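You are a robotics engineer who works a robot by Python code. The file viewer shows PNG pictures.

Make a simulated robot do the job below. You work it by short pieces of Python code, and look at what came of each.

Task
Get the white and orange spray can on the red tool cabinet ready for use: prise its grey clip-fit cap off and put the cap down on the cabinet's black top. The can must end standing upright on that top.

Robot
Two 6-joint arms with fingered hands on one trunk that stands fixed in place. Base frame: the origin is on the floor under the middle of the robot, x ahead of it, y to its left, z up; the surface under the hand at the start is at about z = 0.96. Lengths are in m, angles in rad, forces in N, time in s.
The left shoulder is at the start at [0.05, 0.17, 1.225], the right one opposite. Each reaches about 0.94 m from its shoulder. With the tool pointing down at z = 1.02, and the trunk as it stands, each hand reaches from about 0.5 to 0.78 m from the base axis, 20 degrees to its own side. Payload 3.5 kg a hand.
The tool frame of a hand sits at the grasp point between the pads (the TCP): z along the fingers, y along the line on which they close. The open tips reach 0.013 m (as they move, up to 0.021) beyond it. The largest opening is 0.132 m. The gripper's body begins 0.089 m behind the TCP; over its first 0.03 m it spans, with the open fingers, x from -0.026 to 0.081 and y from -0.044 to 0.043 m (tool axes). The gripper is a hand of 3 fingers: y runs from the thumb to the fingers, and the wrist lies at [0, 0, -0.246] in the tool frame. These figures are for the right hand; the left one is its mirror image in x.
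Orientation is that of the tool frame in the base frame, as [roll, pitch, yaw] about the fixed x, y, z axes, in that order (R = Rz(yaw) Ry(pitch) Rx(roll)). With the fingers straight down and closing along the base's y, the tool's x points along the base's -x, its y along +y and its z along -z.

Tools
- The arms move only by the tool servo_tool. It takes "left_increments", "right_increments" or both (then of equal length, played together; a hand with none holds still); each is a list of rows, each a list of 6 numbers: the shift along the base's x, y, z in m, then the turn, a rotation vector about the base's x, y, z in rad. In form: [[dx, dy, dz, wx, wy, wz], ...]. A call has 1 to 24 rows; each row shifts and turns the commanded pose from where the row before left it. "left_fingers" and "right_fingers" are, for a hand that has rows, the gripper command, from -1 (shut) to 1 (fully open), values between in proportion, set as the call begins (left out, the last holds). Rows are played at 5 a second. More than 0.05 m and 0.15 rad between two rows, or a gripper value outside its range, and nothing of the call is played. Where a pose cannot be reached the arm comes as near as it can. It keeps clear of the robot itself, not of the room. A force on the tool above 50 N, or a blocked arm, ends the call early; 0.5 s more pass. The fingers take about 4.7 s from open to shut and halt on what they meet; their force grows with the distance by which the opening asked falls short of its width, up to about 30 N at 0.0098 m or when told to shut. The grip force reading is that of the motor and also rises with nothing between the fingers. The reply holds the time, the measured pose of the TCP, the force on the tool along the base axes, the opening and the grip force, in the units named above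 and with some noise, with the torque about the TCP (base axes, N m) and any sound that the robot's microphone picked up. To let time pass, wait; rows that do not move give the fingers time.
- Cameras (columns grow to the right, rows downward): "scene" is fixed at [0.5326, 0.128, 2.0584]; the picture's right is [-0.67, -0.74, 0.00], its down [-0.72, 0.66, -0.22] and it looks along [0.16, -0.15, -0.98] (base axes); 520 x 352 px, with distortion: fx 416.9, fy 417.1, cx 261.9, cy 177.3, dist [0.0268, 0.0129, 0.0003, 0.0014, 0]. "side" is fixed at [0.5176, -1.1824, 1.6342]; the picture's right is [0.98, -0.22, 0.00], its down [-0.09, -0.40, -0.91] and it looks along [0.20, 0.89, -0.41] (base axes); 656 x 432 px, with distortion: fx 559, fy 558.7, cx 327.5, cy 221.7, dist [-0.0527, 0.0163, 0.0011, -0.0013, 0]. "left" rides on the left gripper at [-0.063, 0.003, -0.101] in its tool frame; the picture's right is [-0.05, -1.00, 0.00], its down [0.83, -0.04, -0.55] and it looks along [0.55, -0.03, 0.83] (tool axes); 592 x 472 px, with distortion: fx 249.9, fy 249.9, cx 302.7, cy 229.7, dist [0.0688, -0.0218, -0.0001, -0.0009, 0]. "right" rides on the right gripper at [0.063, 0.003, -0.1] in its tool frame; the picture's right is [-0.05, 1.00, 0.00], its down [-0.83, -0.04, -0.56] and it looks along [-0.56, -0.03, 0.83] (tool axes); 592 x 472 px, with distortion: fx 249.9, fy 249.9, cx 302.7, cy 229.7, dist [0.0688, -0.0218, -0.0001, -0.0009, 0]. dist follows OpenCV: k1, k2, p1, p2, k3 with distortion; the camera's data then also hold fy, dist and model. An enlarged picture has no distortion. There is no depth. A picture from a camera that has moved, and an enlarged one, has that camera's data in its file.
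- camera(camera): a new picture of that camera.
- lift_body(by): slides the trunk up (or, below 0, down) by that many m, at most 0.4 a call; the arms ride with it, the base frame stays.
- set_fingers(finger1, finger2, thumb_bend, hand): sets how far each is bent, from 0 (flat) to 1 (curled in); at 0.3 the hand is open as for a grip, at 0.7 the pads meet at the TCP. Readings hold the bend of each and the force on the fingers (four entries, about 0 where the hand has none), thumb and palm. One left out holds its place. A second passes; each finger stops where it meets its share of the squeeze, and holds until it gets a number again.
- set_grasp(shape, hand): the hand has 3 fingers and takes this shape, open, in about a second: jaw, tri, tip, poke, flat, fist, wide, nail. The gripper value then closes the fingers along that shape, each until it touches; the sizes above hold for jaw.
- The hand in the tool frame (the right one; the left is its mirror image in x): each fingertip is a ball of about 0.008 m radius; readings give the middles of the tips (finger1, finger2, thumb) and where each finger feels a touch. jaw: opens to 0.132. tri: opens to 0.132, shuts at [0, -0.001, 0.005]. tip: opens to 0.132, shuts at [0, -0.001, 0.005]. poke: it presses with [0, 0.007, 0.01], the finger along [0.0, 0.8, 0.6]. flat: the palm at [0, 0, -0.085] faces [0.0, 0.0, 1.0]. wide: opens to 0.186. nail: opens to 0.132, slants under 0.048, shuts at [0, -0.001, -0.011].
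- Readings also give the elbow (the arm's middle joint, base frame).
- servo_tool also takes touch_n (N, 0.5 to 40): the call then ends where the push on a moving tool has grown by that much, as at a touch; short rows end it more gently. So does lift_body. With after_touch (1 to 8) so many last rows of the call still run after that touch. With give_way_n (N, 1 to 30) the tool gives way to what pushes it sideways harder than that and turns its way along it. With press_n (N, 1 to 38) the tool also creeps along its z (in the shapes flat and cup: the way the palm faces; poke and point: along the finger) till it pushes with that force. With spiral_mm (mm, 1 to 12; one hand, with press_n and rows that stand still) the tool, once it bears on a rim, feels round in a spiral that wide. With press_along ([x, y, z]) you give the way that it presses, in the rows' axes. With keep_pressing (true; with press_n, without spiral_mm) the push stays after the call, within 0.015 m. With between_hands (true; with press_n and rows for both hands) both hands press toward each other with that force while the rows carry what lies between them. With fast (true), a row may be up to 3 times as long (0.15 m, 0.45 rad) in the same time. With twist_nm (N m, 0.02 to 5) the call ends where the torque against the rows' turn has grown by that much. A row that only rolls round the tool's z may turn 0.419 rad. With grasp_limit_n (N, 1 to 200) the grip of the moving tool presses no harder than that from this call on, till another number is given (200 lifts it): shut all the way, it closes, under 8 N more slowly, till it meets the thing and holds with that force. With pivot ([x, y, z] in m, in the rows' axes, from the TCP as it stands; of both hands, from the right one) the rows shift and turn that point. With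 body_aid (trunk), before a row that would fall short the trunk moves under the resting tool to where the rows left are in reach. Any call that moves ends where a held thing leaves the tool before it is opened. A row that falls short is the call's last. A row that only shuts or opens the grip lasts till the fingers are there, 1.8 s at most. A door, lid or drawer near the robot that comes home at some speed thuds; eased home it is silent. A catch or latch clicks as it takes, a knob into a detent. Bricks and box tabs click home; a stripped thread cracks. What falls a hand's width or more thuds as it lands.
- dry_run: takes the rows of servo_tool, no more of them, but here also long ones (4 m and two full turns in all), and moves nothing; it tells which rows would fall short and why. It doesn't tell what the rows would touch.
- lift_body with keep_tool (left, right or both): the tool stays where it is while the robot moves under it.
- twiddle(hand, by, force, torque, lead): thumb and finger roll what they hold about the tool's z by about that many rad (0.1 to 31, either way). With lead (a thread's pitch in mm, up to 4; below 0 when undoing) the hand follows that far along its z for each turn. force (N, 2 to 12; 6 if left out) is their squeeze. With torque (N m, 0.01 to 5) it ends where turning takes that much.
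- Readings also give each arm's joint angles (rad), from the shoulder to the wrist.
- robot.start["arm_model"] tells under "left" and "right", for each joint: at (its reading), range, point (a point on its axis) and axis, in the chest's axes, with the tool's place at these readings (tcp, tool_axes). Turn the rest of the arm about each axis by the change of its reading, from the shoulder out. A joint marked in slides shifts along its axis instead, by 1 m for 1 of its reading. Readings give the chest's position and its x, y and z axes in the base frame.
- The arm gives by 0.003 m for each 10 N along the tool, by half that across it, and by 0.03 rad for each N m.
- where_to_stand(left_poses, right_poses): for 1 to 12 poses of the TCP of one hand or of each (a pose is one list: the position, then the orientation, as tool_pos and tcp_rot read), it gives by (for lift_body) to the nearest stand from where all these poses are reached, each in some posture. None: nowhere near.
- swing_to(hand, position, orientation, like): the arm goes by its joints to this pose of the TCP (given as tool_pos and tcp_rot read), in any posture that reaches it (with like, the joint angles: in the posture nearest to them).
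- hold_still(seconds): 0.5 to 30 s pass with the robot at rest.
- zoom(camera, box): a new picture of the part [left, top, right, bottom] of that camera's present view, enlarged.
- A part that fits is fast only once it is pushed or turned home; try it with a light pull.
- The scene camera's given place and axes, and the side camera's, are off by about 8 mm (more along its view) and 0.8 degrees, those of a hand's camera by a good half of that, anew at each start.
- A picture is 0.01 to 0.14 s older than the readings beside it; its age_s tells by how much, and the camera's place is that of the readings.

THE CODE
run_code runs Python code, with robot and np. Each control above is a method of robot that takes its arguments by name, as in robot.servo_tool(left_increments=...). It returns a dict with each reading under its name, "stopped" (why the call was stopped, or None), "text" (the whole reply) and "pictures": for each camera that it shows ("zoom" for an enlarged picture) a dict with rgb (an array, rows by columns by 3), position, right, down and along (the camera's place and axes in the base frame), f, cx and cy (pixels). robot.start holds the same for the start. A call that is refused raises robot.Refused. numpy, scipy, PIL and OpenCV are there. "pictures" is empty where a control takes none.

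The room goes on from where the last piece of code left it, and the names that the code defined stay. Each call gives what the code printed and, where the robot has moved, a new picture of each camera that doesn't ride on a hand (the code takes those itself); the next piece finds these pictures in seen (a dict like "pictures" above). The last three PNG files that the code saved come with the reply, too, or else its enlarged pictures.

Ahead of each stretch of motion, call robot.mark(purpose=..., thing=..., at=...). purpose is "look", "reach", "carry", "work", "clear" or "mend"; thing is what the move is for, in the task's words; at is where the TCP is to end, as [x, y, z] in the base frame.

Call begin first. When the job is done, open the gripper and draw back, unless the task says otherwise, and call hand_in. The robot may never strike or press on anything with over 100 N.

Request:
begin()

```text
The code runs in /workdir/runs/start0.
time_s: 0.0
left_tool_pos: [0.5795, 0.3369, 1.2359]
left_tcp_rot: [-3.141, -0.002, 3.141]
left_ft_force: [-0.4, -0.6, -0.8]
left_wrist_torque: [0.02, 0.02, 0.0]
left_gripper_width: 0.1317
left_grasp_force: 0.0
left_shape: jaw
left_bend: [0.3, 0.3, 0.3]
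left_finger forces: [0.0, 0.1, 0.1, 0.1, 0.0, 0.1]
left_fingertips: [[-0.0119, 0.0737, 0.0048], [0.0117, 0.0749, 0.0044], [0.0, -0.0755, 0.0035]]
left_joint angles: [0.305, 2.007, 0.0, 0.192, 0.0, -2.007, 1.264]
left_elbow: [0.4923, 0.3097, 1.44]
right_tool_pos: [0.6103, -0.1991, 1.2355]
right_tcp_rot: [-3.141, -0.001, 3.141]
right_ft_force: [0.0, 0.9, 0.5]
right_wrist_torque: [-0.04, 0.0, -0.01]
right_gripper_width: 0.132
right_grasp_force: 0.1
right_shape: jaw
right_bend: [0.3, 0.3, 0.3]
right_finger forces: [0.0, 0.1, 0.0, 0.0, 0.0, 0.1]
right_fingertips: [[0.0117, 0.0746, 0.0053], [-0.0124, 0.0735, 0.0049], [-0.0006, -0.0747, 0.0041]]
right_joint angles: [0.052, 2.004, 0.0, 0.195, 0.0, -2.004, -1.623]
right_elbow: [0.5184, -0.1951, 1.4392]
trunk travel left (down, up): [-0.71, 0.0]
chest position: [0.0018, 0.0002, 1.2238]
chest axes: [[1.0, -0.0002, -0.001], [0.0002, 1.0, -0.0002], [0.001, 0.0002, 1.0]]
at 0 s; pictures: scene, side
```

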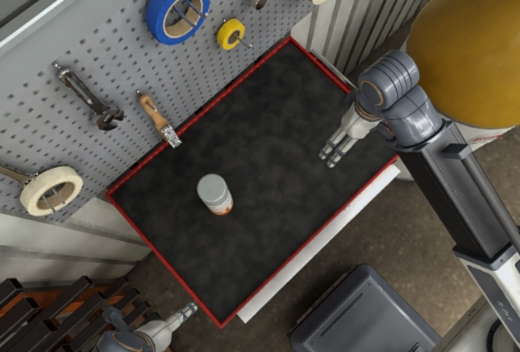

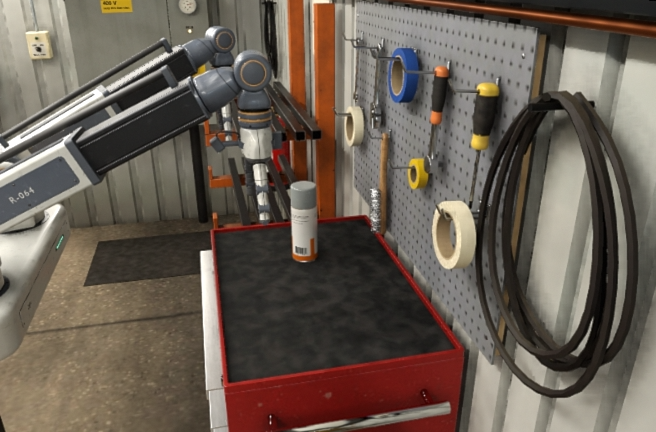

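```python
print(robot.start.keys())
print(robot.start["arm_model"])
from PIL import Image
z1=robot.zoom(camera="side",box=[255,165,355,275])
z2=robot.zoom(camera="scene",box=[180,160,250,230])
for n,z in (("z1",z1),("z2",z2)):
    p=z["pictures"]["zoom"]; print({k:(v if k!='rgb' else v.shape) for k,v in p.items()})
    Image.fromarray(p["rgb"]).save(n+".png")
for k,p in robot.start["pictures"].items(): print(k,{k:(v if k!='rgb' else v.shape) for k,v in p.items()})
```

```text
dict_keys(['stopped', 'text', 'time_s', 'left_tool_pos', 'left_tcp_rot', 'left_ft_force', 'left_wrist_torque', 'left_gripper_width', 'left_grasp_force', 'left_shape', 'left_bend', 'left_finger forces', 'left_fingertips', 'left_joint angles', 'left_elbow', 'right_tool_pos', 'right_tcp_rot', 'right_ft_force', 'right_wrist_torque', 'right_gripper_width', 'right_grasp_force', 'right_shape', 'right_bend', 'right_finger forces', 'right_fingertips', 'right_joint angles', 'right_elbow', 'trunk travel left (down, up)', 'chest position', 'chest axes', 'pictures', 'arm_model'])
{'left': {'at': [0.30596, 2.00661, 0.0, 0.19146, -0.00035, -2.00643, 1.26449], 'range': [[-1.8675, 1.8675], [0.66323, 2.40855], [0.0, 0.0], [0.0, 0.27925], [-2.86234, 2.86234], [-2.00713, 2.00713], [-3.00197, 3.00197]], 'point': [[0.0489, 0.1698, -0.1292], [0.0487, 0.1698, 0.0008], [0.3079, 0.2517, 0.1278], [0.4906, 0.3094, 0.2172], [0.4906, 0.3094, 0.2172], [0.577, 0.3367, 0.2595], [0.5771, 0.3367, 0.1945]], 'axis': [[-0.001, -0.0002, 1.0], [0.3012, -0.9536, 0.0001], [0.0, 0.0, 0.0], [0.864, 0.273, 0.4231], [-0.864, -0.273, -0.4231], [0.3014, -0.9535, -0.0002], [-0.0012, -0.0006, 1.0]], 'slides': [False, False, False, True, False, False, False], 'tcp': [0.5773, 0.3368, 0.0132], 'tool_axes': [[-1.0, 0.0002, -0.0012], [0.0002, 1.0, 0.0006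], [0.0012, 0.0006, -1.0]]}, 'right': {'at': [0.05253, 2.00294, 0.0, 0.19618, 0.0, -2.00277, -1.62316], 'range': [[-1.8675, 1.8675], [0.66323, 2.40855], [0.0, 0.0], [0.0, 0.27925], [-2.86234, 2.86234], [-2.00713, 2.00713], [-3.00197, 3.00197]], 'point': [[0.0489, -0.1702, -0.1292], [0.0487, -0.1702, 0.0008], [0.3207, -0.1845, 0.1267], [0.5166, -0.1949, 0.2174], [0.5166, -0.1949, 0.2174], [0.6072, -0.1996, 0.2594], [0.6073, -0.1996, 0.1944]], 'axis': [[0.001, 0.0002, -1.0], [-0.0525, -0.9986, -0.0002], [0.0, 0.0, 0.0], [0.9064, -0.0477, 0.4197], [0.9064, -0.0477, 0.4197], [-0.0525, -0.9986, -0.0002], [0.0011, 0.0001, -1.0]], 'slides': [False, False, False, True, False, False, False], 'tcp': [0.6075, -0.1996, 0.013], 'tool_axes': [[-1.0, 0.0002, -0.0011], [0.0002, 1.0, 0.0001], [0.0011, 0.0001, -1.0]]}}
{'position': array([ 0.5176, -1.1824,  1.6342]), 'right': array([ 0.9756, -0.2197,  0.    ]), 'down': array([-0.0897, -0.3984, -0.9128]), 'along': array([ 0.2006,  0.8905, -0.4084]), 'f': 2219.1, 'cx': 417.2, 'cy': 225.4, 'age_s': 0.068, 'rgb': (437, 656, 3)}
{'position': array([0.5326, 0.128 , 2.0584]), 'right': array([-0.6712, -0.7413,  0.    ]), 'down': array([-0.7235,  0.655 , -0.2181]), 'along': array([ 0.1617, -0.1464, -0.9759]), 'f': 2105.3, 'cx': 496.7, 'cy': 87.1, 'age_s': 0.081, 'rgb': (353, 520, 3)}
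scene {'position': array([0.5326, 0.128 , 2.0584]), 'right': array([-0.6712, -0.7413,  0.    ]), 'down': array([-0.7235,  0.655 , -0.2181]), 'along': array([ 0.1617, -0.1464, -0.9759]), 'f': 416.9, 'cx': 261.9, 'cy': 177.3, 'fy': 417.1, 'dist': array([0.0268, 0.0129, 0.0003, 0.0014, 0.    ]), 'model': 'radial', 'age_s': 0.081, 'rgb': (352, 520, 3)}
right {'position': array([ 0.5464, -0.1959,  1.3346]), 'right': array([ 5.180e-02,  9.986e-01, -3.000e-04]), 'down': array([ 0.8316, -0.0429,  0.5538]), 'along': array([ 0.553 , -0.0289, -0.8327]), 'f': 249.9, 'cx': 302.7, 'cy': 229.7, 'fy': 249.9, 'dist': array([ 0.0688, -0.0218, -0.0001, -0.0009,  0.    ]), 'model': 'radial', 'age_s': 0.037, 'rgb': (472, 592, 3)}
left {'position': array([0.6437, 0.3405, 1.3353]), 'right': array([ 5.210e-02, -9.987e-01, -6.000e-04]), 'down': array([-0.8295, -0.0437,  0.5568]), 'along': array([-0.5561, -0.0285, -0.8306]), 'f': 249.9, 'cx': 302.7, 'cy': 229.7, 'fy': 249.9, 'dist': array([ 0.0688, -0.0218, -0.0001, -0.0009,  0.    ]), 'model': 'radial', 'age_s': 0.029, 'rgb': (472, 592, 3)}
side {'position': array([ 0.5176, -1.1824,  1.6342]), 'right': array([ 0.9756, -0.2197,  0.    ]), 'down': array([-0.0897, -0.3984, -0.9128]), 'along': array([ 0.2006,  0.8905, -0.4084]), 'f': 559.0, 'cx': 327.5, 'cy': 221.7, 'fy': 558.7, 'dist': array([-0.0527,  0.0163,  0.0011, -0.0013,  0.    ]), 'model': 'radial', 'age_s': 0.068, 'rgb': (432, 656, 3)}
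at 0 s; pictures: z1.png, z2.png
```

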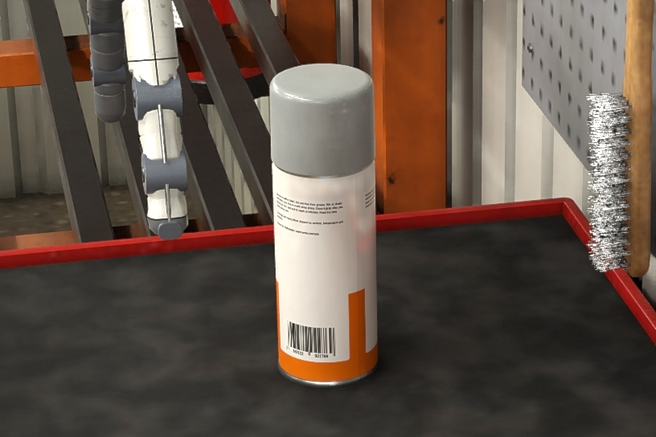

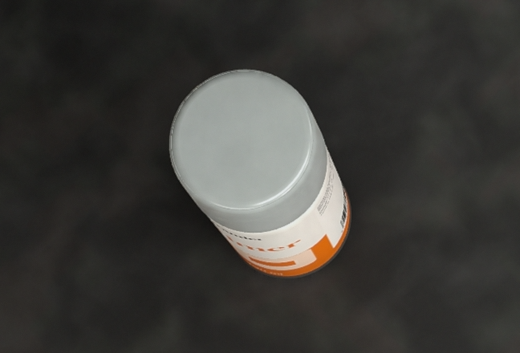

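```python
import cv2
def ray(p,u,v):
    if 'dist' in p:
        K=np.array([[p['f'],0,p['cx']],[0,p.get('fy',p['f']),p['cy']],[0,0,1]])
        x,y=cv2.undistortPoints(np.array([[[u,v]]],float),K,np.array(p['dist']))[0,0]
    else: x,y=(u-p['cx'])/p['f'],(v-p['cy'])/p['f']
    d=np.array(p['along'])+x*np.array(p['right'])+y*np.array(p['down'])
    return np.array(p['position']),d/np.linalg.norm(d)
def tri(*rs):
    A=np.zeros((3,3));b=np.zeros(3)
    for o,d in rs:
        M=np.eye(3)-np.outer(d,d);A+=M;b+=M@o
    x=np.linalg.solve(A,b)
    return x,[np.linalg.norm(np.cross(x-o,d)) for o,d in rs]
def atz(r,z):
    o,d=r;return o+d*(z-o[2])/d[2]
def proj(p,X):
    X=np.atleast_2d(X)-p['position']
    c=np.stack([X@p['right'],X@p['down'],X@p['along']],1)
    K=np.array([[p['f'],0,p['cx']],[0,p.get('fy',p['f']),p['cy']],[0,0,1]])
    return cv2.projectPoints(c,np.zeros(3),np.zeros(3),K,np.array(p.get('dist',np.zeros(5)),float))[0][:,0]
P1=z1['pictures']['zoom'];P2=z2['pictures']['zoom']
top=tri(ray(P1,321,81),ray(P2,241,139));print('top',top)
print('bot',tri(ray(P1,328.5,364),ray(P2,290,216)))
print('d',104/2219*np.dot(top[0]-P1['position'],P1['along']),143/2105*np.dot(top[0]-P2['position'],P2['along']))
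S=robot.start['pictures']
for n,a,b in (('back left',(107,192),(367,217)),('front left',(221,327),(212,231)),('back right',(291,37),(463,349))):
    print(n,tri(ray(S['scene'],*a),ray(S['side'],*b)))
Image.fromarray(S['right']['rgb']).save('r.png');Image.fromarray(S['left']['rgb']).save('l.png')
z3=robot.zoom(camera="side",box=[150,20,350,250]);Image.fromarray(z3['pictures']['zoom']['rgb']).save('z3.png')
```

```text
top (array([0.74183757, 0.09079165, 1.15402909]), [np.float64(0.0014837298724747169), np.float64(0.0014837298724745785)])
bot (array([0.74078839, 0.09033418, 0.95620892]), [np.float64(0.003905498639510483), np.float64(0.0039054986395103014)])
d 0.06443692912236762 0.0626249368187272
back left (array([0.96841729, 0.29699108, 0.95793714]), [np.float64(0.004653982010769396), np.float64(0.004653982010769604)])
front left (array([0.50666633, 0.29483568, 0.96113785]), [np.float64(0.006565516330785066), np.float64(0.006565516330784792)])
back right (array([ 0.96708576, -0.37737612,  0.96696398]), [np.float64(0.0019157090769607685), np.float64(0.0019157090769609689)])
at 0 s; pictures: r.png, l.png, z3.png
```

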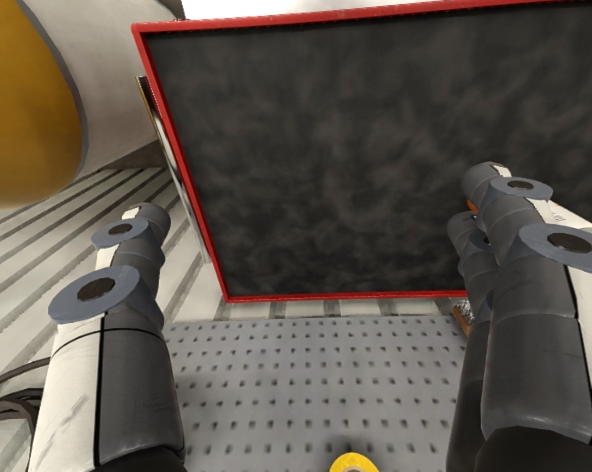

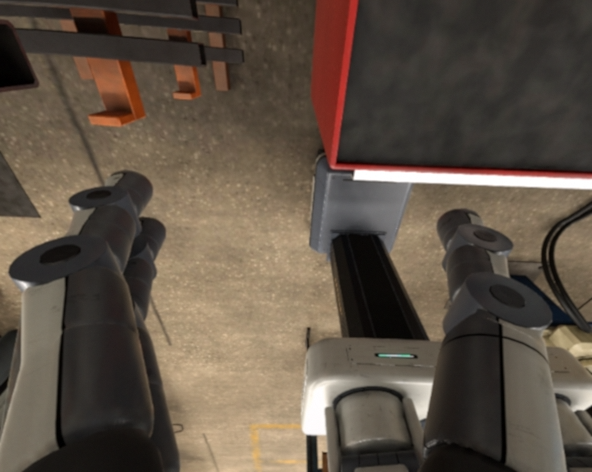

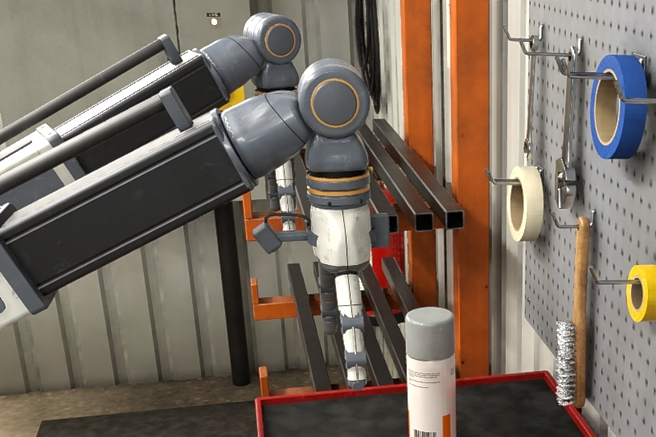

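```python
from scipy.spatial.transform import Rotation as Ro, Slerp
from scipy.optimize import least_squares
AM=robot.start['arm_model'];CH=np.array(robot.start['chest position']);CA=np.array(robot.start['chest axes']).T
def fk(h,q):
    m=AM[h];R=np.eye(3);t=np.zeros(3)
    for i in range(7):
        a=np.array(m['axis'][i]);d=q[i]-m['at'][i];p=np.array(m['point'][i])
        if np.linalg.norm(a)<.5: continue
        if m['slides'][i]: Ri=np.eye(3);ti=a*d
        else: Ri=Ro.from_rotvec(a*d).as_matrix();ti=p-Ri@p
        t=R@ti+t;R=R@Ri
    return CH+CA@(R@np.array(m['tcp'])+t),CA@R@np.array(m['tool_axes']).T
def ik(h,p,R,q0):
    def f(q):
        pp,RR=fk(h,q);return np.r_[pp-p,0.3*Ro.from_matrix(RR@R.T).as_rotvec(),q[2]]
    return least_squares(f,q0).x
def ori(az,dn):
    az,dn=np.radians([az,dn]);z=np.array([np.cos(dn)*np.cos(az),np.cos(dn)*np.sin(az),-np.sin(dn)]);y=np.array([-np.sin(az),np.cos(az),0]);return np.c_[np.cross(y,z),y,z]
def pose(r,h): return np.array(r[h+'_tool_pos']),Ro.from_euler('xyz',r[h+'_tcp_rot']).as_matrix()
np.set_printoptions(precision=4,suppress=True,linewidth=160)
C=np.array([0.741,0.090])
for h,zz,opts in (('right',1.045,[(30,15),(40,15),(40,20),(50,15),(50,20),(60,20)]),('left',1.128,[(0,78),(30,75),(40,75),(50,72)])):
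  for az,dn in opts:
    p0,R0=pose(robot.start,h);q=np.array(robot.start[h+'_joint angles']);R1=ori(az,dn);p1=np.r_[C,zz]
    sl=Slerp([0,1],Ro.from_matrix([R0,R1]))
    for s in np.linspace(0,1,11): q=ik(h,p0+(p1-0.09*R1[:,2]-p0)*s,sl(s).as_matrix(),q)
    qa=q.copy();q=ik(h,p1,R1,q)
    print(h,az,dn,qa,q)
a=robot.zoom(camera="scene",box=[300,100,390,180]);Image.fromarray(a['pictures']['zoom']['rgb']).save('a.png')
b=robot.zoom(camera="scene",box=[130,285,220,350]);Image.fromarray(b['pictures']['zoom']['rgb']).save('b.png')
c=robot.zoom(camera="side",box=[205,150,315,235]);Image.fromarray(c['pictures']['zoom']['rgb']).save('c.png')
```

```text
right 30 15 [-0.2346  1.3542 -0.      0.0107  1.3781 -0.2844 -3.0179] [-0.2838  1.3451 -0.      0.0977  1.389  -0.2355 -3.0179]
right 40 15 [-0.1158  1.3656  0.      0.0341  1.405  -0.5689 -3.1144] [-0.2081  1.3514  0.      0.1121  1.4245 -0.4776 -3.1144]
right 40 20 [-0.1265  1.4289 -0.      0.0365  1.1514 -0.5904 -2.8656] [-0.2138  1.3912 -0.      0.1136  1.1654 -0.4964 -2.8656]
right 50 15 [-0.0235  1.381   0.      0.0706  1.3885 -0.8293 -3.1611] [-0.144   1.3607 -0.      0.1353  1.4124 -0.7095 -3.1612]
right 50 20 [-0.0371  1.4392  0.      0.0719  1.2185 -0.8371 -3.0012] [-0.1518  1.3985 -0.      0.1362  1.2359 -0.7166 -3.0012]
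right 60 20 [ 0.0254  1.4502 -0.      0.1165  1.2379 -1.0623 -3.0854] [-0.1035  1.4073 -0.      0.1656  1.2562 -0.9277 -3.0854]
left 0 78 [-0.1279  1.9265  0.      0.2475 -0.0268 -1.7188  1.6922] [-0.1242  1.7913  0.      0.2402 -0.0258 -1.5835  1.6922]
left 30 75 [-0.1979  1.9198 -0.      0.2476 -0.1737 -1.7192  2.2494] [-0.1741  1.7866  0.      0.2403 -0.1671 -1.584   2.2494]
left 40 75 [-0.2143  1.9143 -0.      0.258  -0.2095 -1.7481  2.4291] [-0.1861  1.7841  0.      0.248  -0.2017 -1.6151  2.4291]
left 50 72 [-0.2503  1.9047 -0.      0.2614 -0.2874 -1.7573  2.6193] [-0.2121  1.7777 -0.      0.2506 -0.2772 -1.6251  2.6193]
at 0 s; pictures: a.png, b.png, c.png
```

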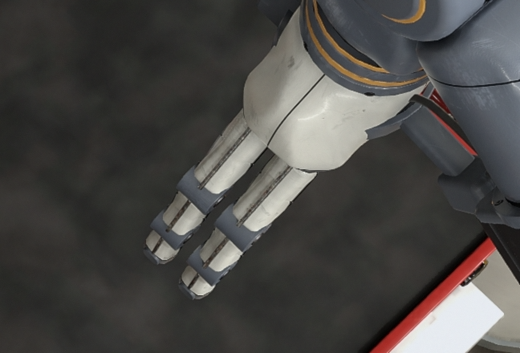

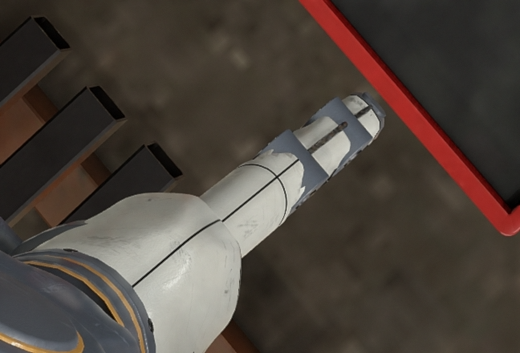

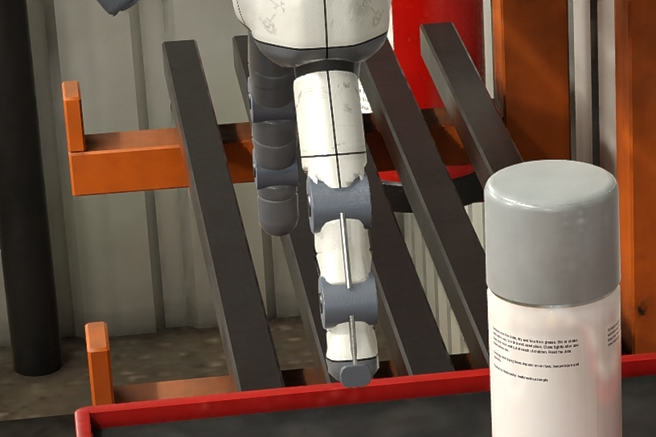

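```python
def tips(r,h):
    p,R=pose(r,h);return p+np.array(r[h+'_fingertips'])@R.T
def circ(c,z,r,n=90):
    t=np.linspace(0,2*np.pi,n);return np.c_[c[0]+r*np.cos(t),c[1]+r*np.sin(t),np.full(n,z)]
def over(p,name,balls=(),curves=(),s=2):
    im=cv2.resize(np.ascontiguousarray(p['rgb']),None,fx=s,fy=s,interpolation=cv2.INTER_CUBIC)
    for X in balls:
        u=(proj(p,X)[0]+.5)*s-.5;rr=0.008*p['f']/np.dot(X-p['position'],p['along'])*s
        if abs(u).max()<5000 and rr>0: cv2.circle(im,tuple(int(round(x)) for x in u),int(rr),(0,255,0),1)
    for cv in curves:
        for u in (proj(p,cv)+.5)*s-.5:
            if abs(u).max()<5000: cv2.circle(im,tuple(int(round(x)) for x in u),1,(0,255,255),-1)
    Image.fromarray(im).save(name)
T=np.r_[tips(robot.start,'right'),tips(robot.start,'left')]
cur=[circ(C,z,0.0325) for z in (0.957,1.102,1.154)]
over(a['pictures']['zoom'],'a.png',T);over(b['pictures']['zoom'],'b.png',T);over(c['pictures']['zoom'],'c.png',T,cur)
print('brush',tri(ray(S['scene'],175,143),ray(S['side'],377,231)),tri(ray(S['scene'],143,97),ray(S['side'],386,133)))
print('tape',tri(ray(S['scene'],51,191),ray(S['side'],354,126)))
print('ytape',tri(ray(S['scene'],231,34),ray(S['side'],418,173)),'hook',tri(ray(S['scene'],252,46),ray(S['side'],391,166)))
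```

```text
brush (array([0.9299, 0.0776, 1.0156]), [np.float64(0.0040677088861395495), np.float64(0.004067708886139297)]) (array([0.9453, 0.0766, 1.2778]), [np.float64(0.001522514046616137), np.float64(0.0015225140466158568)])
tape (array([0.9358, 0.3367, 1.2303]), [np.float64(0.0021715754771528812), np.float64(0.0021715754771525725)])
ytape (array([ 0.942 , -0.1537,  1.2544]), [np.float64(0.0002975766911455301), np.float64(0.00029757669114543865)]) hook (array([ 0.8806, -0.1599,  1.2763]), [np.float64(0.0009337954514603697), np.float64(0.0009337954514601655)])
at 0 s; pictures: a.png, b.png, c.png
```

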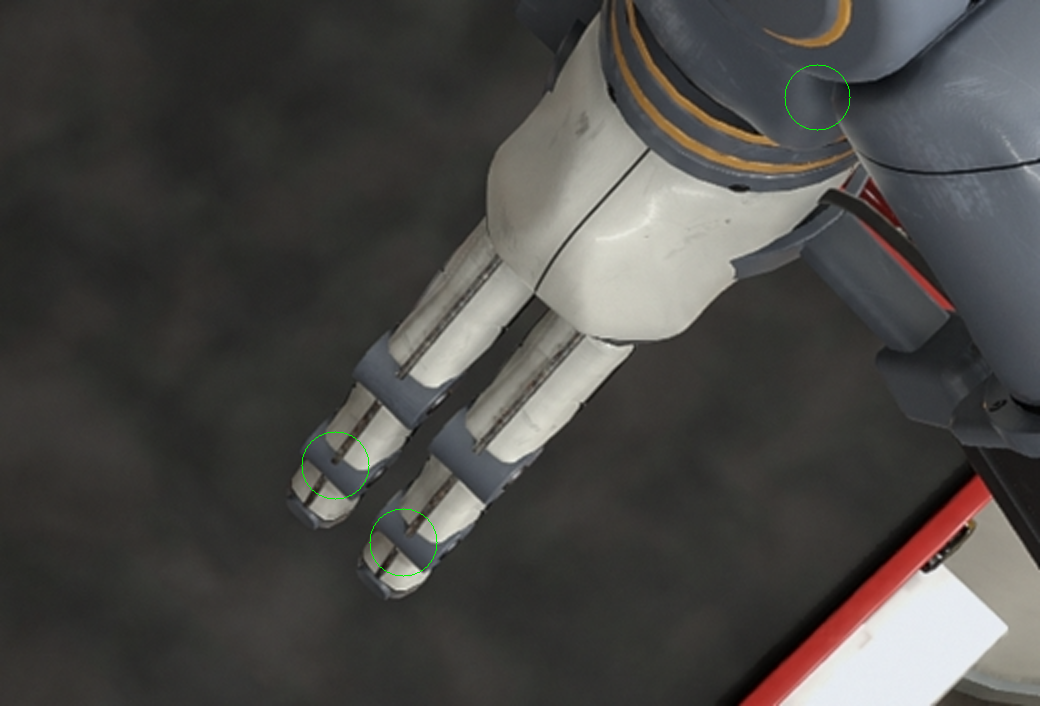

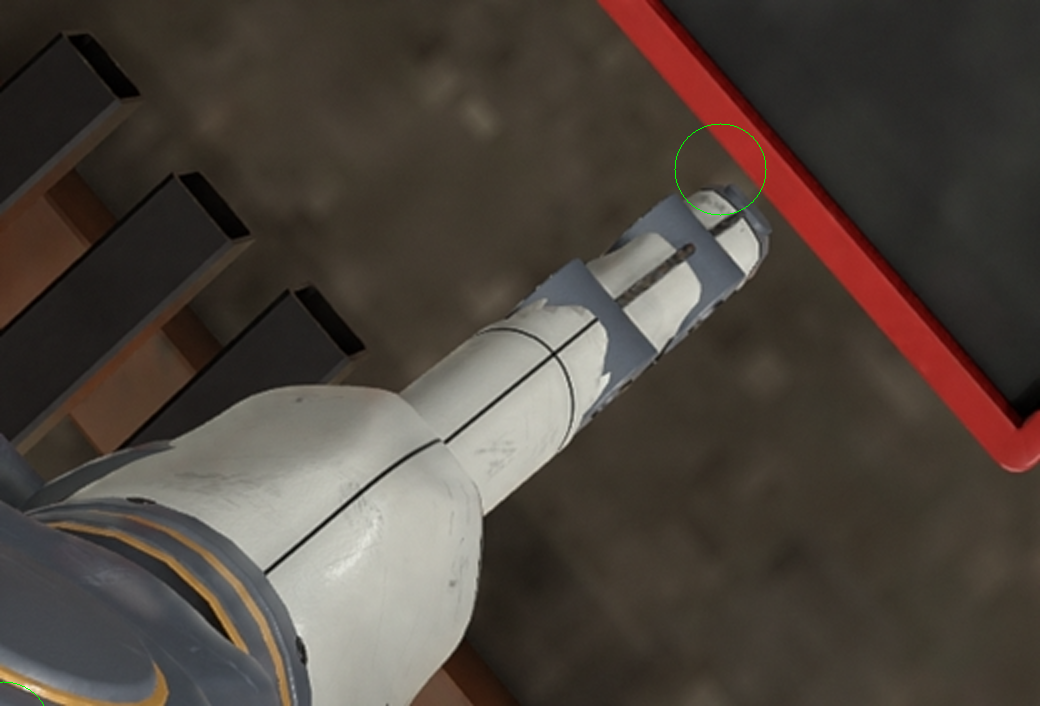

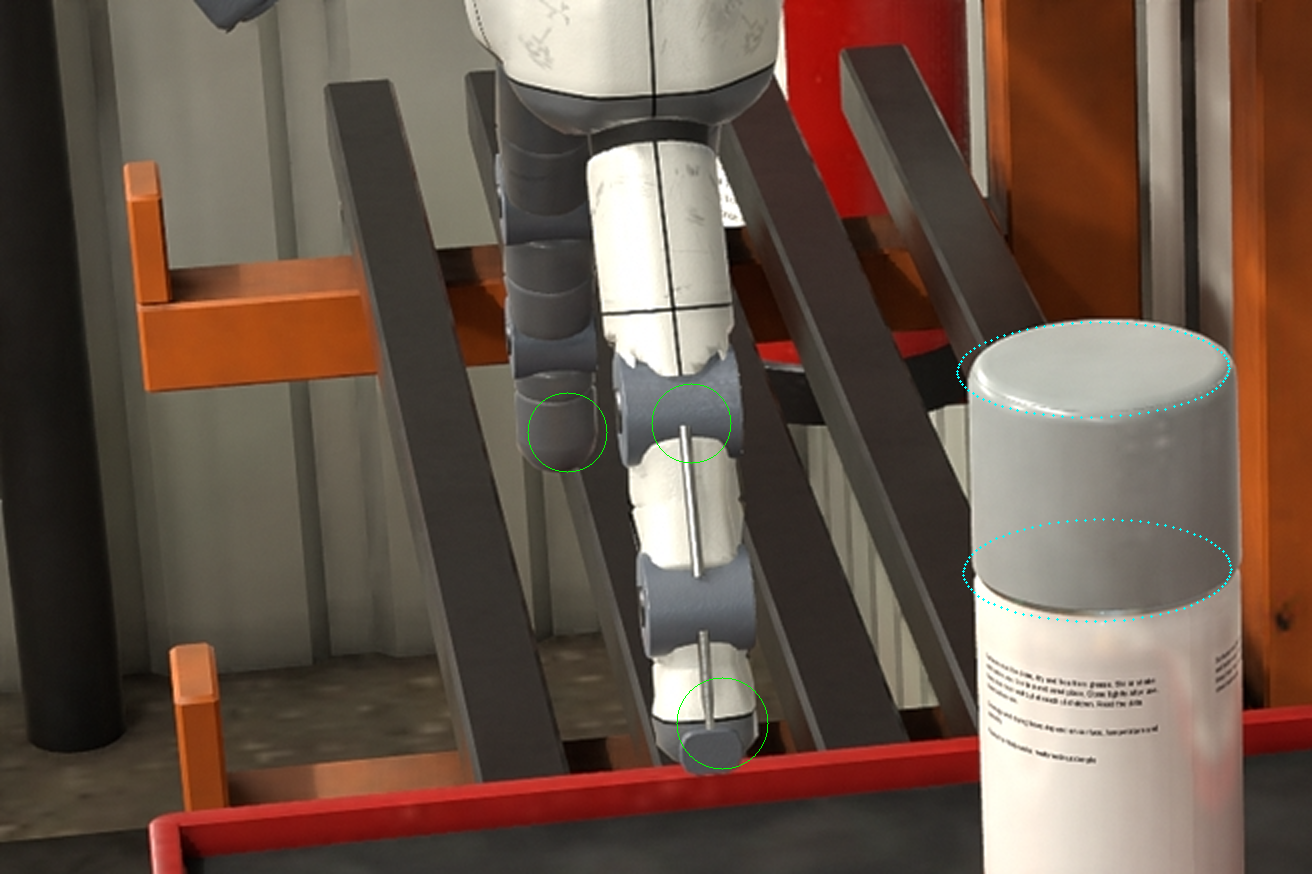

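```python
C=np.array([0.744,0.084])
cmd={h:pose(robot.start,h) for h in ('left','right')}
def path(h,p1,R1,n,via=None,ease=True):
    p0,R0=cmd[h];sl=Slerp([0,1],Ro.from_matrix([R0,R1]));out=[]
    ctrl=[p0]+([] if via is None else [np.array(v) for v in via])+[np.array(p1)]
    for t in np.arange(1,n+1)/n:
        s=(0.25*t+0.75*(3*t*t-2*t**3)) if ease else t
        c=ctrl
        while len(c)>1: c=[a*(1-s)+b*s for a,b in zip(c[:-1],c[1:])]
        out.append((c[0],sl(min(s,1)).as_matrix()))
    return out
def rows(h,ps):
    p,R=cmd[h];o=[]
    for p1,R1 in ps:
        o.append([float(x) for x in np.r_[p1-p,Ro.from_matrix(R1@R.T).as_rotvec()]]);p,R=p1,R1
    return o
def show(r,hs=('left','right')):
    print('t',r['time_s'],'stopped',r['stopped'])
    for h in hs:
        print(h,{k[len(h)+1:]:v for k,v in r.items() if k.startswith(h+'_') and 'elbow' not in k})
    print({k:v for k,v in r.items() if not k.startswith(('left_','right_','chest','trunk')) and k not in('text','pictures','time_s','stopped')})
RR=ori(40,20)
pre=np.r_[C,1.05]-0.085*RR[:,2]
ps=path('right',pre,RR,17,via=[pre-0.07*RR[:,2]])
rw=rows('right',ps)
print(np.linalg.norm(np.array(rw)[:,:3],axis=1).max(),np.linalg.norm(np.array(rw)[:,3:],axis=1).max())
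q=np.array(robot.start['right_joint angles']);Q=[]
for p,R in ps: q=ik('right',p,R,q);Q.append(q)
Q=np.array(Q);print(Q.min(0),Q.max(0))
d=robot.dry_run(right_increments=rw);print(d['text'])
if Q[:,3].min()>0.01 and Q[:,6].min()>-2.95:
    robot.mark(purpose="reach",thing="white and orange spray can",at=[float(x) for x in pre])
    r=robot.servo_tool(right_increments=rw);cmd['right']=ps[-1];show(r,['right'])
    pr=robot.camera(camera='right')['pictures']['right']
    over(pr,'r.png',tips(r,'right'),[circ(C,z,0.0325) for z in (0.957,1.104,1.154)])
```

```text
0.02683558382453685 0.11199527593892802
[-0.1386  1.4378 -0.      0.0301  0.011  -1.9715 -2.857 ] [ 0.0412  1.9961  0.      0.1894  1.1432 -0.6016 -1.6201]
every row is in reach
right fingertips at the last pose, as now bent (base frame): [[0.634, 0.089, 1.067], [0.64, 0.095, 1.09], [0.732, -0.023, 1.079]]
t 4.4 stopped None
right {'tool_pos': [0.6825, 0.0324, 1.0804], 'tcp_rot': [-3.134, 1.222, -2.439], 'ft_force': [0.1, 0.3, 0.2], 'wrist_torque': [0.01, -0.02, -0.02], 'gripper_width': 0.132, 'grasp_force': 0.1, 'shape': 'jaw', 'bend': [0.3, 0.3, 0.3], 'finger forces': [0.1, 0.1, 0.0, 0.0, 0.0, 0.0], 'fingertips': [[0.0117, 0.0746, 0.0053], [-0.0124, 0.0735, 0.0049], [-0.0006, -0.0747, 0.0041]], 'joint angles': [-0.119, 1.442, 0.0, 0.04, 1.138, -0.597, -2.852]}
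{"right joints allow a turn about the tool's z of": [5.76, -0.175]}
at 4 s; pictures: scene, side, r.png
```

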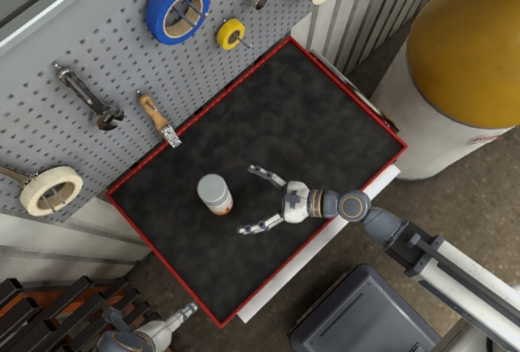

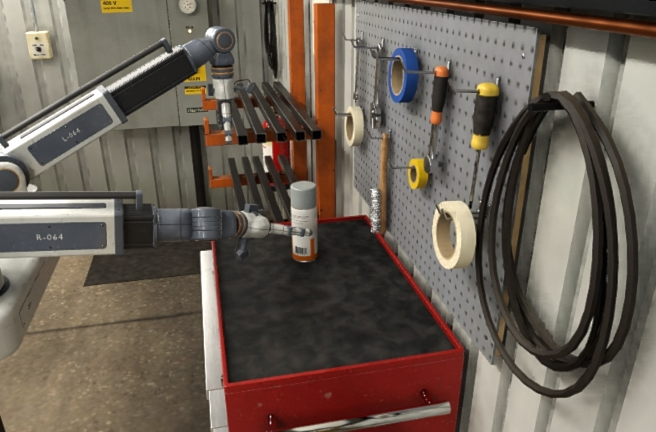

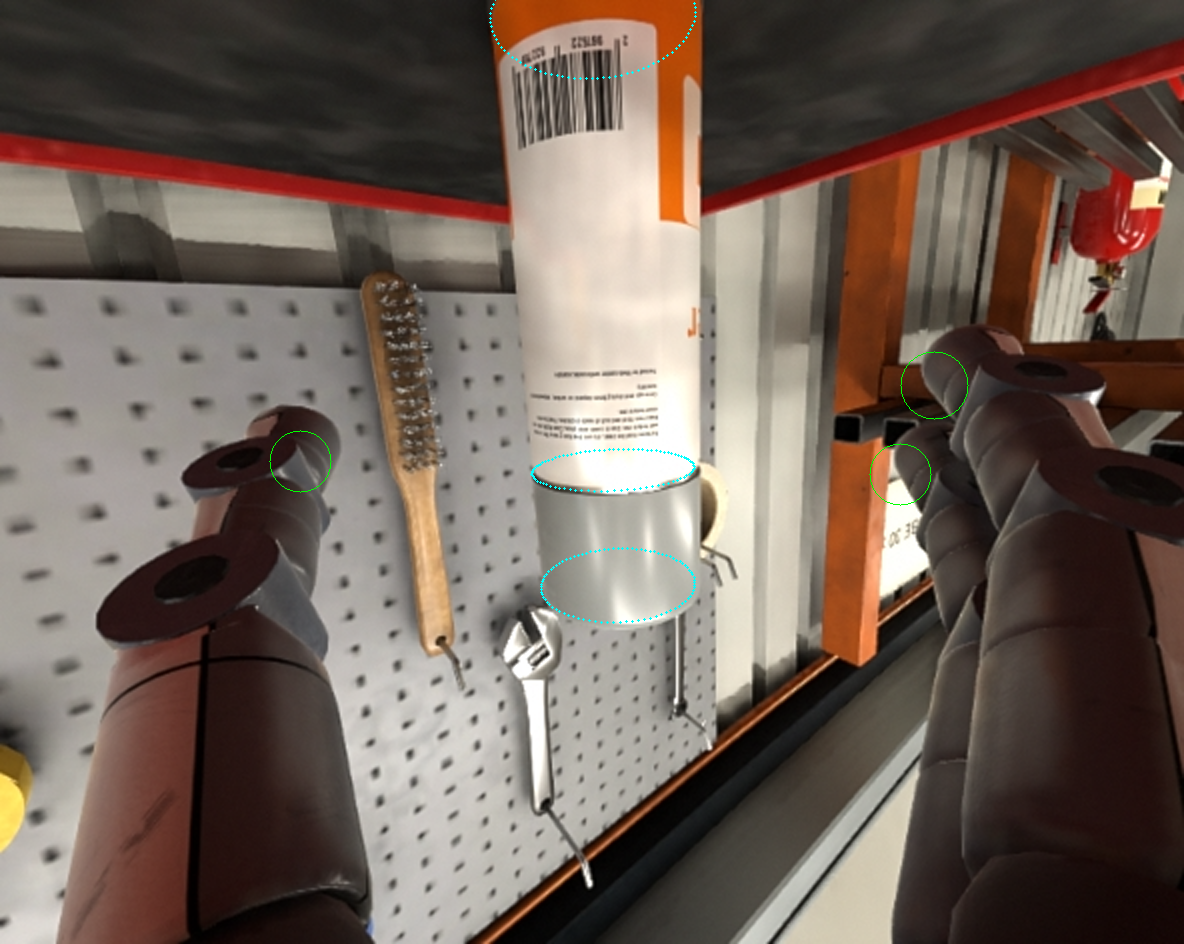

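```python
a=robot.zoom(camera="scene",box=[190,155,320,245]);over(a['pictures']['zoom'],'a.png',tips(r,'right'),[circ(C,z,0.033) for z in (0.957,1.104,1.154)])
c=robot.zoom(camera="side",box=[215,172,345,270]);over(c['pictures']['zoom'],'c.png',tips(r,'right'),[circ(C,z,0.033) for z in (0.957,1.104,1.154)])
```

```text
at 4 s; pictures: a.png, c.png
```

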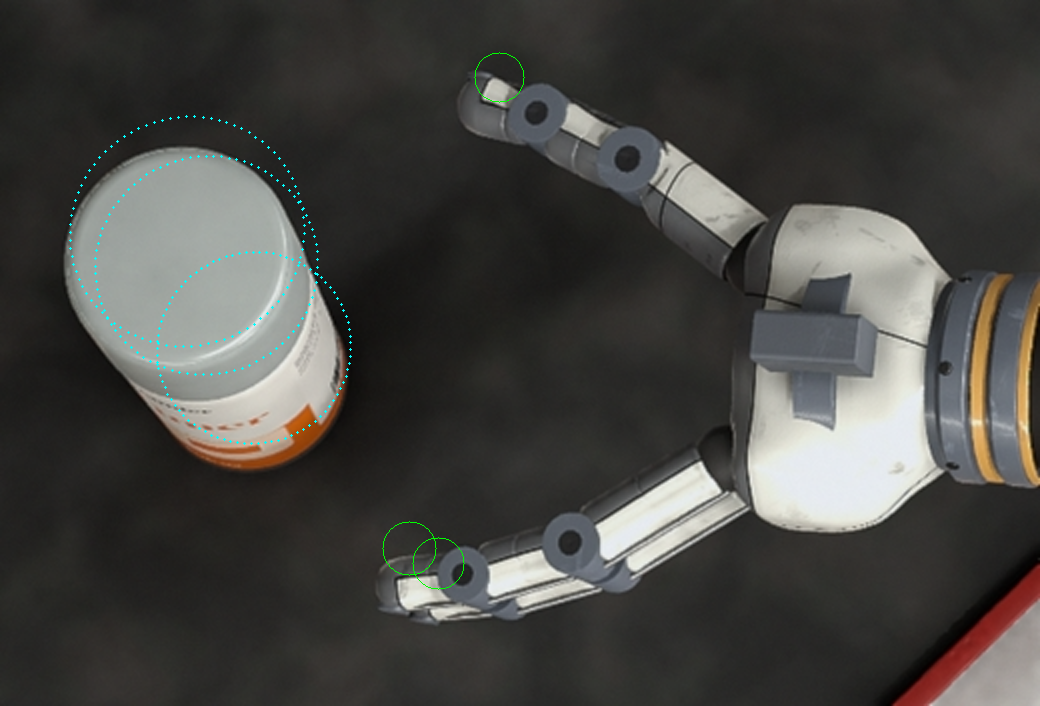

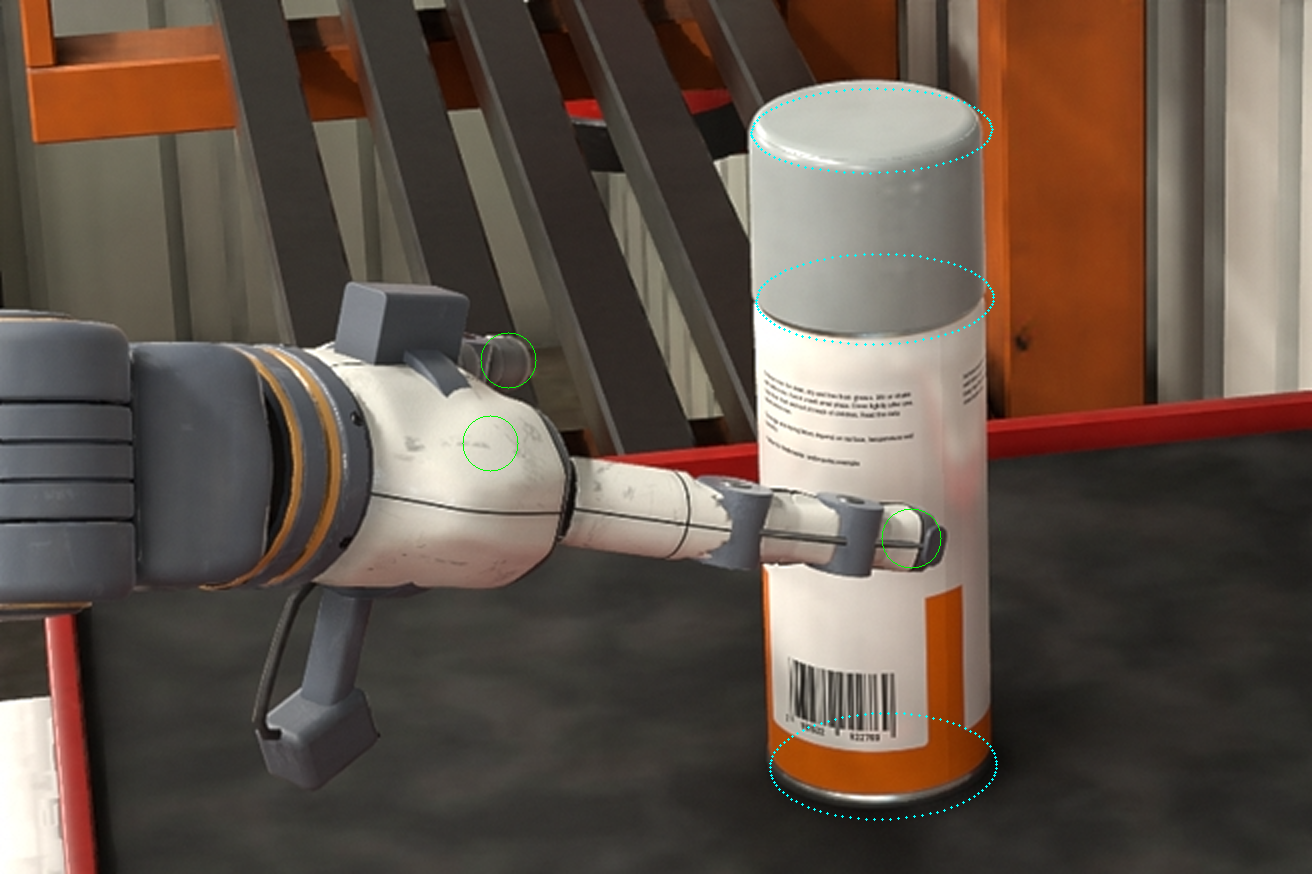

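```python
C=np.array([0.7435,0.084])
g=np.r_[C,1.05]+0.016*RR[:,2]
robot.mark(purpose="reach",thing="white and orange spray can",at=[float(x) for x in g])
ps=path('right',g,RR,8)
r=robot.servo_tool(right_increments=rows('right',ps),right_fingers=0.45);cmd['right']=ps[-1];show(r,['right'])
if r['stopped'] is None and max(r['right_finger forces'])<1:
    r=robot.servo_tool(right_increments=[[0]*6],right_fingers=-1);show(r,['right'])
def look():
    cur=[circ(C,z,0.0325) for z in (0.959,1.105,1.155)]
    a=robot.zoom(camera="scene",box=[160,150,290,240]);over(a['pictures']['zoom'],'a.png')
    c=robot.zoom(camera="side",box=[225,160,375,270]);over(c['pictures']['zoom'],'c.png',(),cur)
    pr=robot.camera(camera='right')['pictures']['right'];over(pr,'r.png',(),cur[1:])
look()
```

```text
t 6.4 stopped None
right {'tool_pos': [0.7532, 0.0925, 1.0458], 'tcp_rot': [-3.134, 1.222, -2.442], 'ft_force': [0.1, 1.2, -0.5], 'wrist_torque': [0.01, -0.02, 0.0], 'gripper_width': 0.0952, 'grasp_force': 0.0, 'shape': 'jaw', 'bend': [0.41, 0.41, 0.41], 'finger forces': [0.0, 0.0, 0.0, 0.0, 0.0, 0.0], 'fingertips': [[0.0111, 0.0559, 0.0055], [-0.0116, 0.0567, 0.0052], [0.0003, -0.057, 0.0046]], 'joint angles': [-0.215, 1.396, 0.0, 0.124, 1.154, -0.492, -2.854]}
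{"right joints allow a turn about the tool's z of": [5.76, -0.175]}
t 9.3 stopped None
right {'tool_pos': [0.7522, 0.0941, 1.0453], 'tcp_rot': [-3.129, 1.223, -2.433], 'ft_force': [0.7, 1.0, 1.2], 'mean force': [0.08, 0.1, -0.11], 'wrist_torque': [0.0, -0.15, -0.01], 'gripper_width': 0.0296, 'grasp_force': 30.0, 'shape': 'jaw', 'bend': [0.7, 0.73, 0.6], 'finger forces': [8.9, 19.0, 0.0, 0.0, 24.0, 0.0], 'fingertips': [[0.0122, 0.0112, 0.0], [-0.0123, 0.0051, -0.0028], [-0.0001, -0.0179, -0.0003]], 'touch': [[0.0126, 0.0301, -0.0268], [-0.0121, 0.0315, -0.0571], [0.0014, -0.0254, -0.0229]], 'joint angles': [-0.215, 1.396, 0.0, 0.124, 1.159, -0.492, -2.861]}
{"right joints allow a turn about the tool's z of": [5.76, -0.175]}
at 9 s; pictures: scene, side, a.png, c.png, r.png
```

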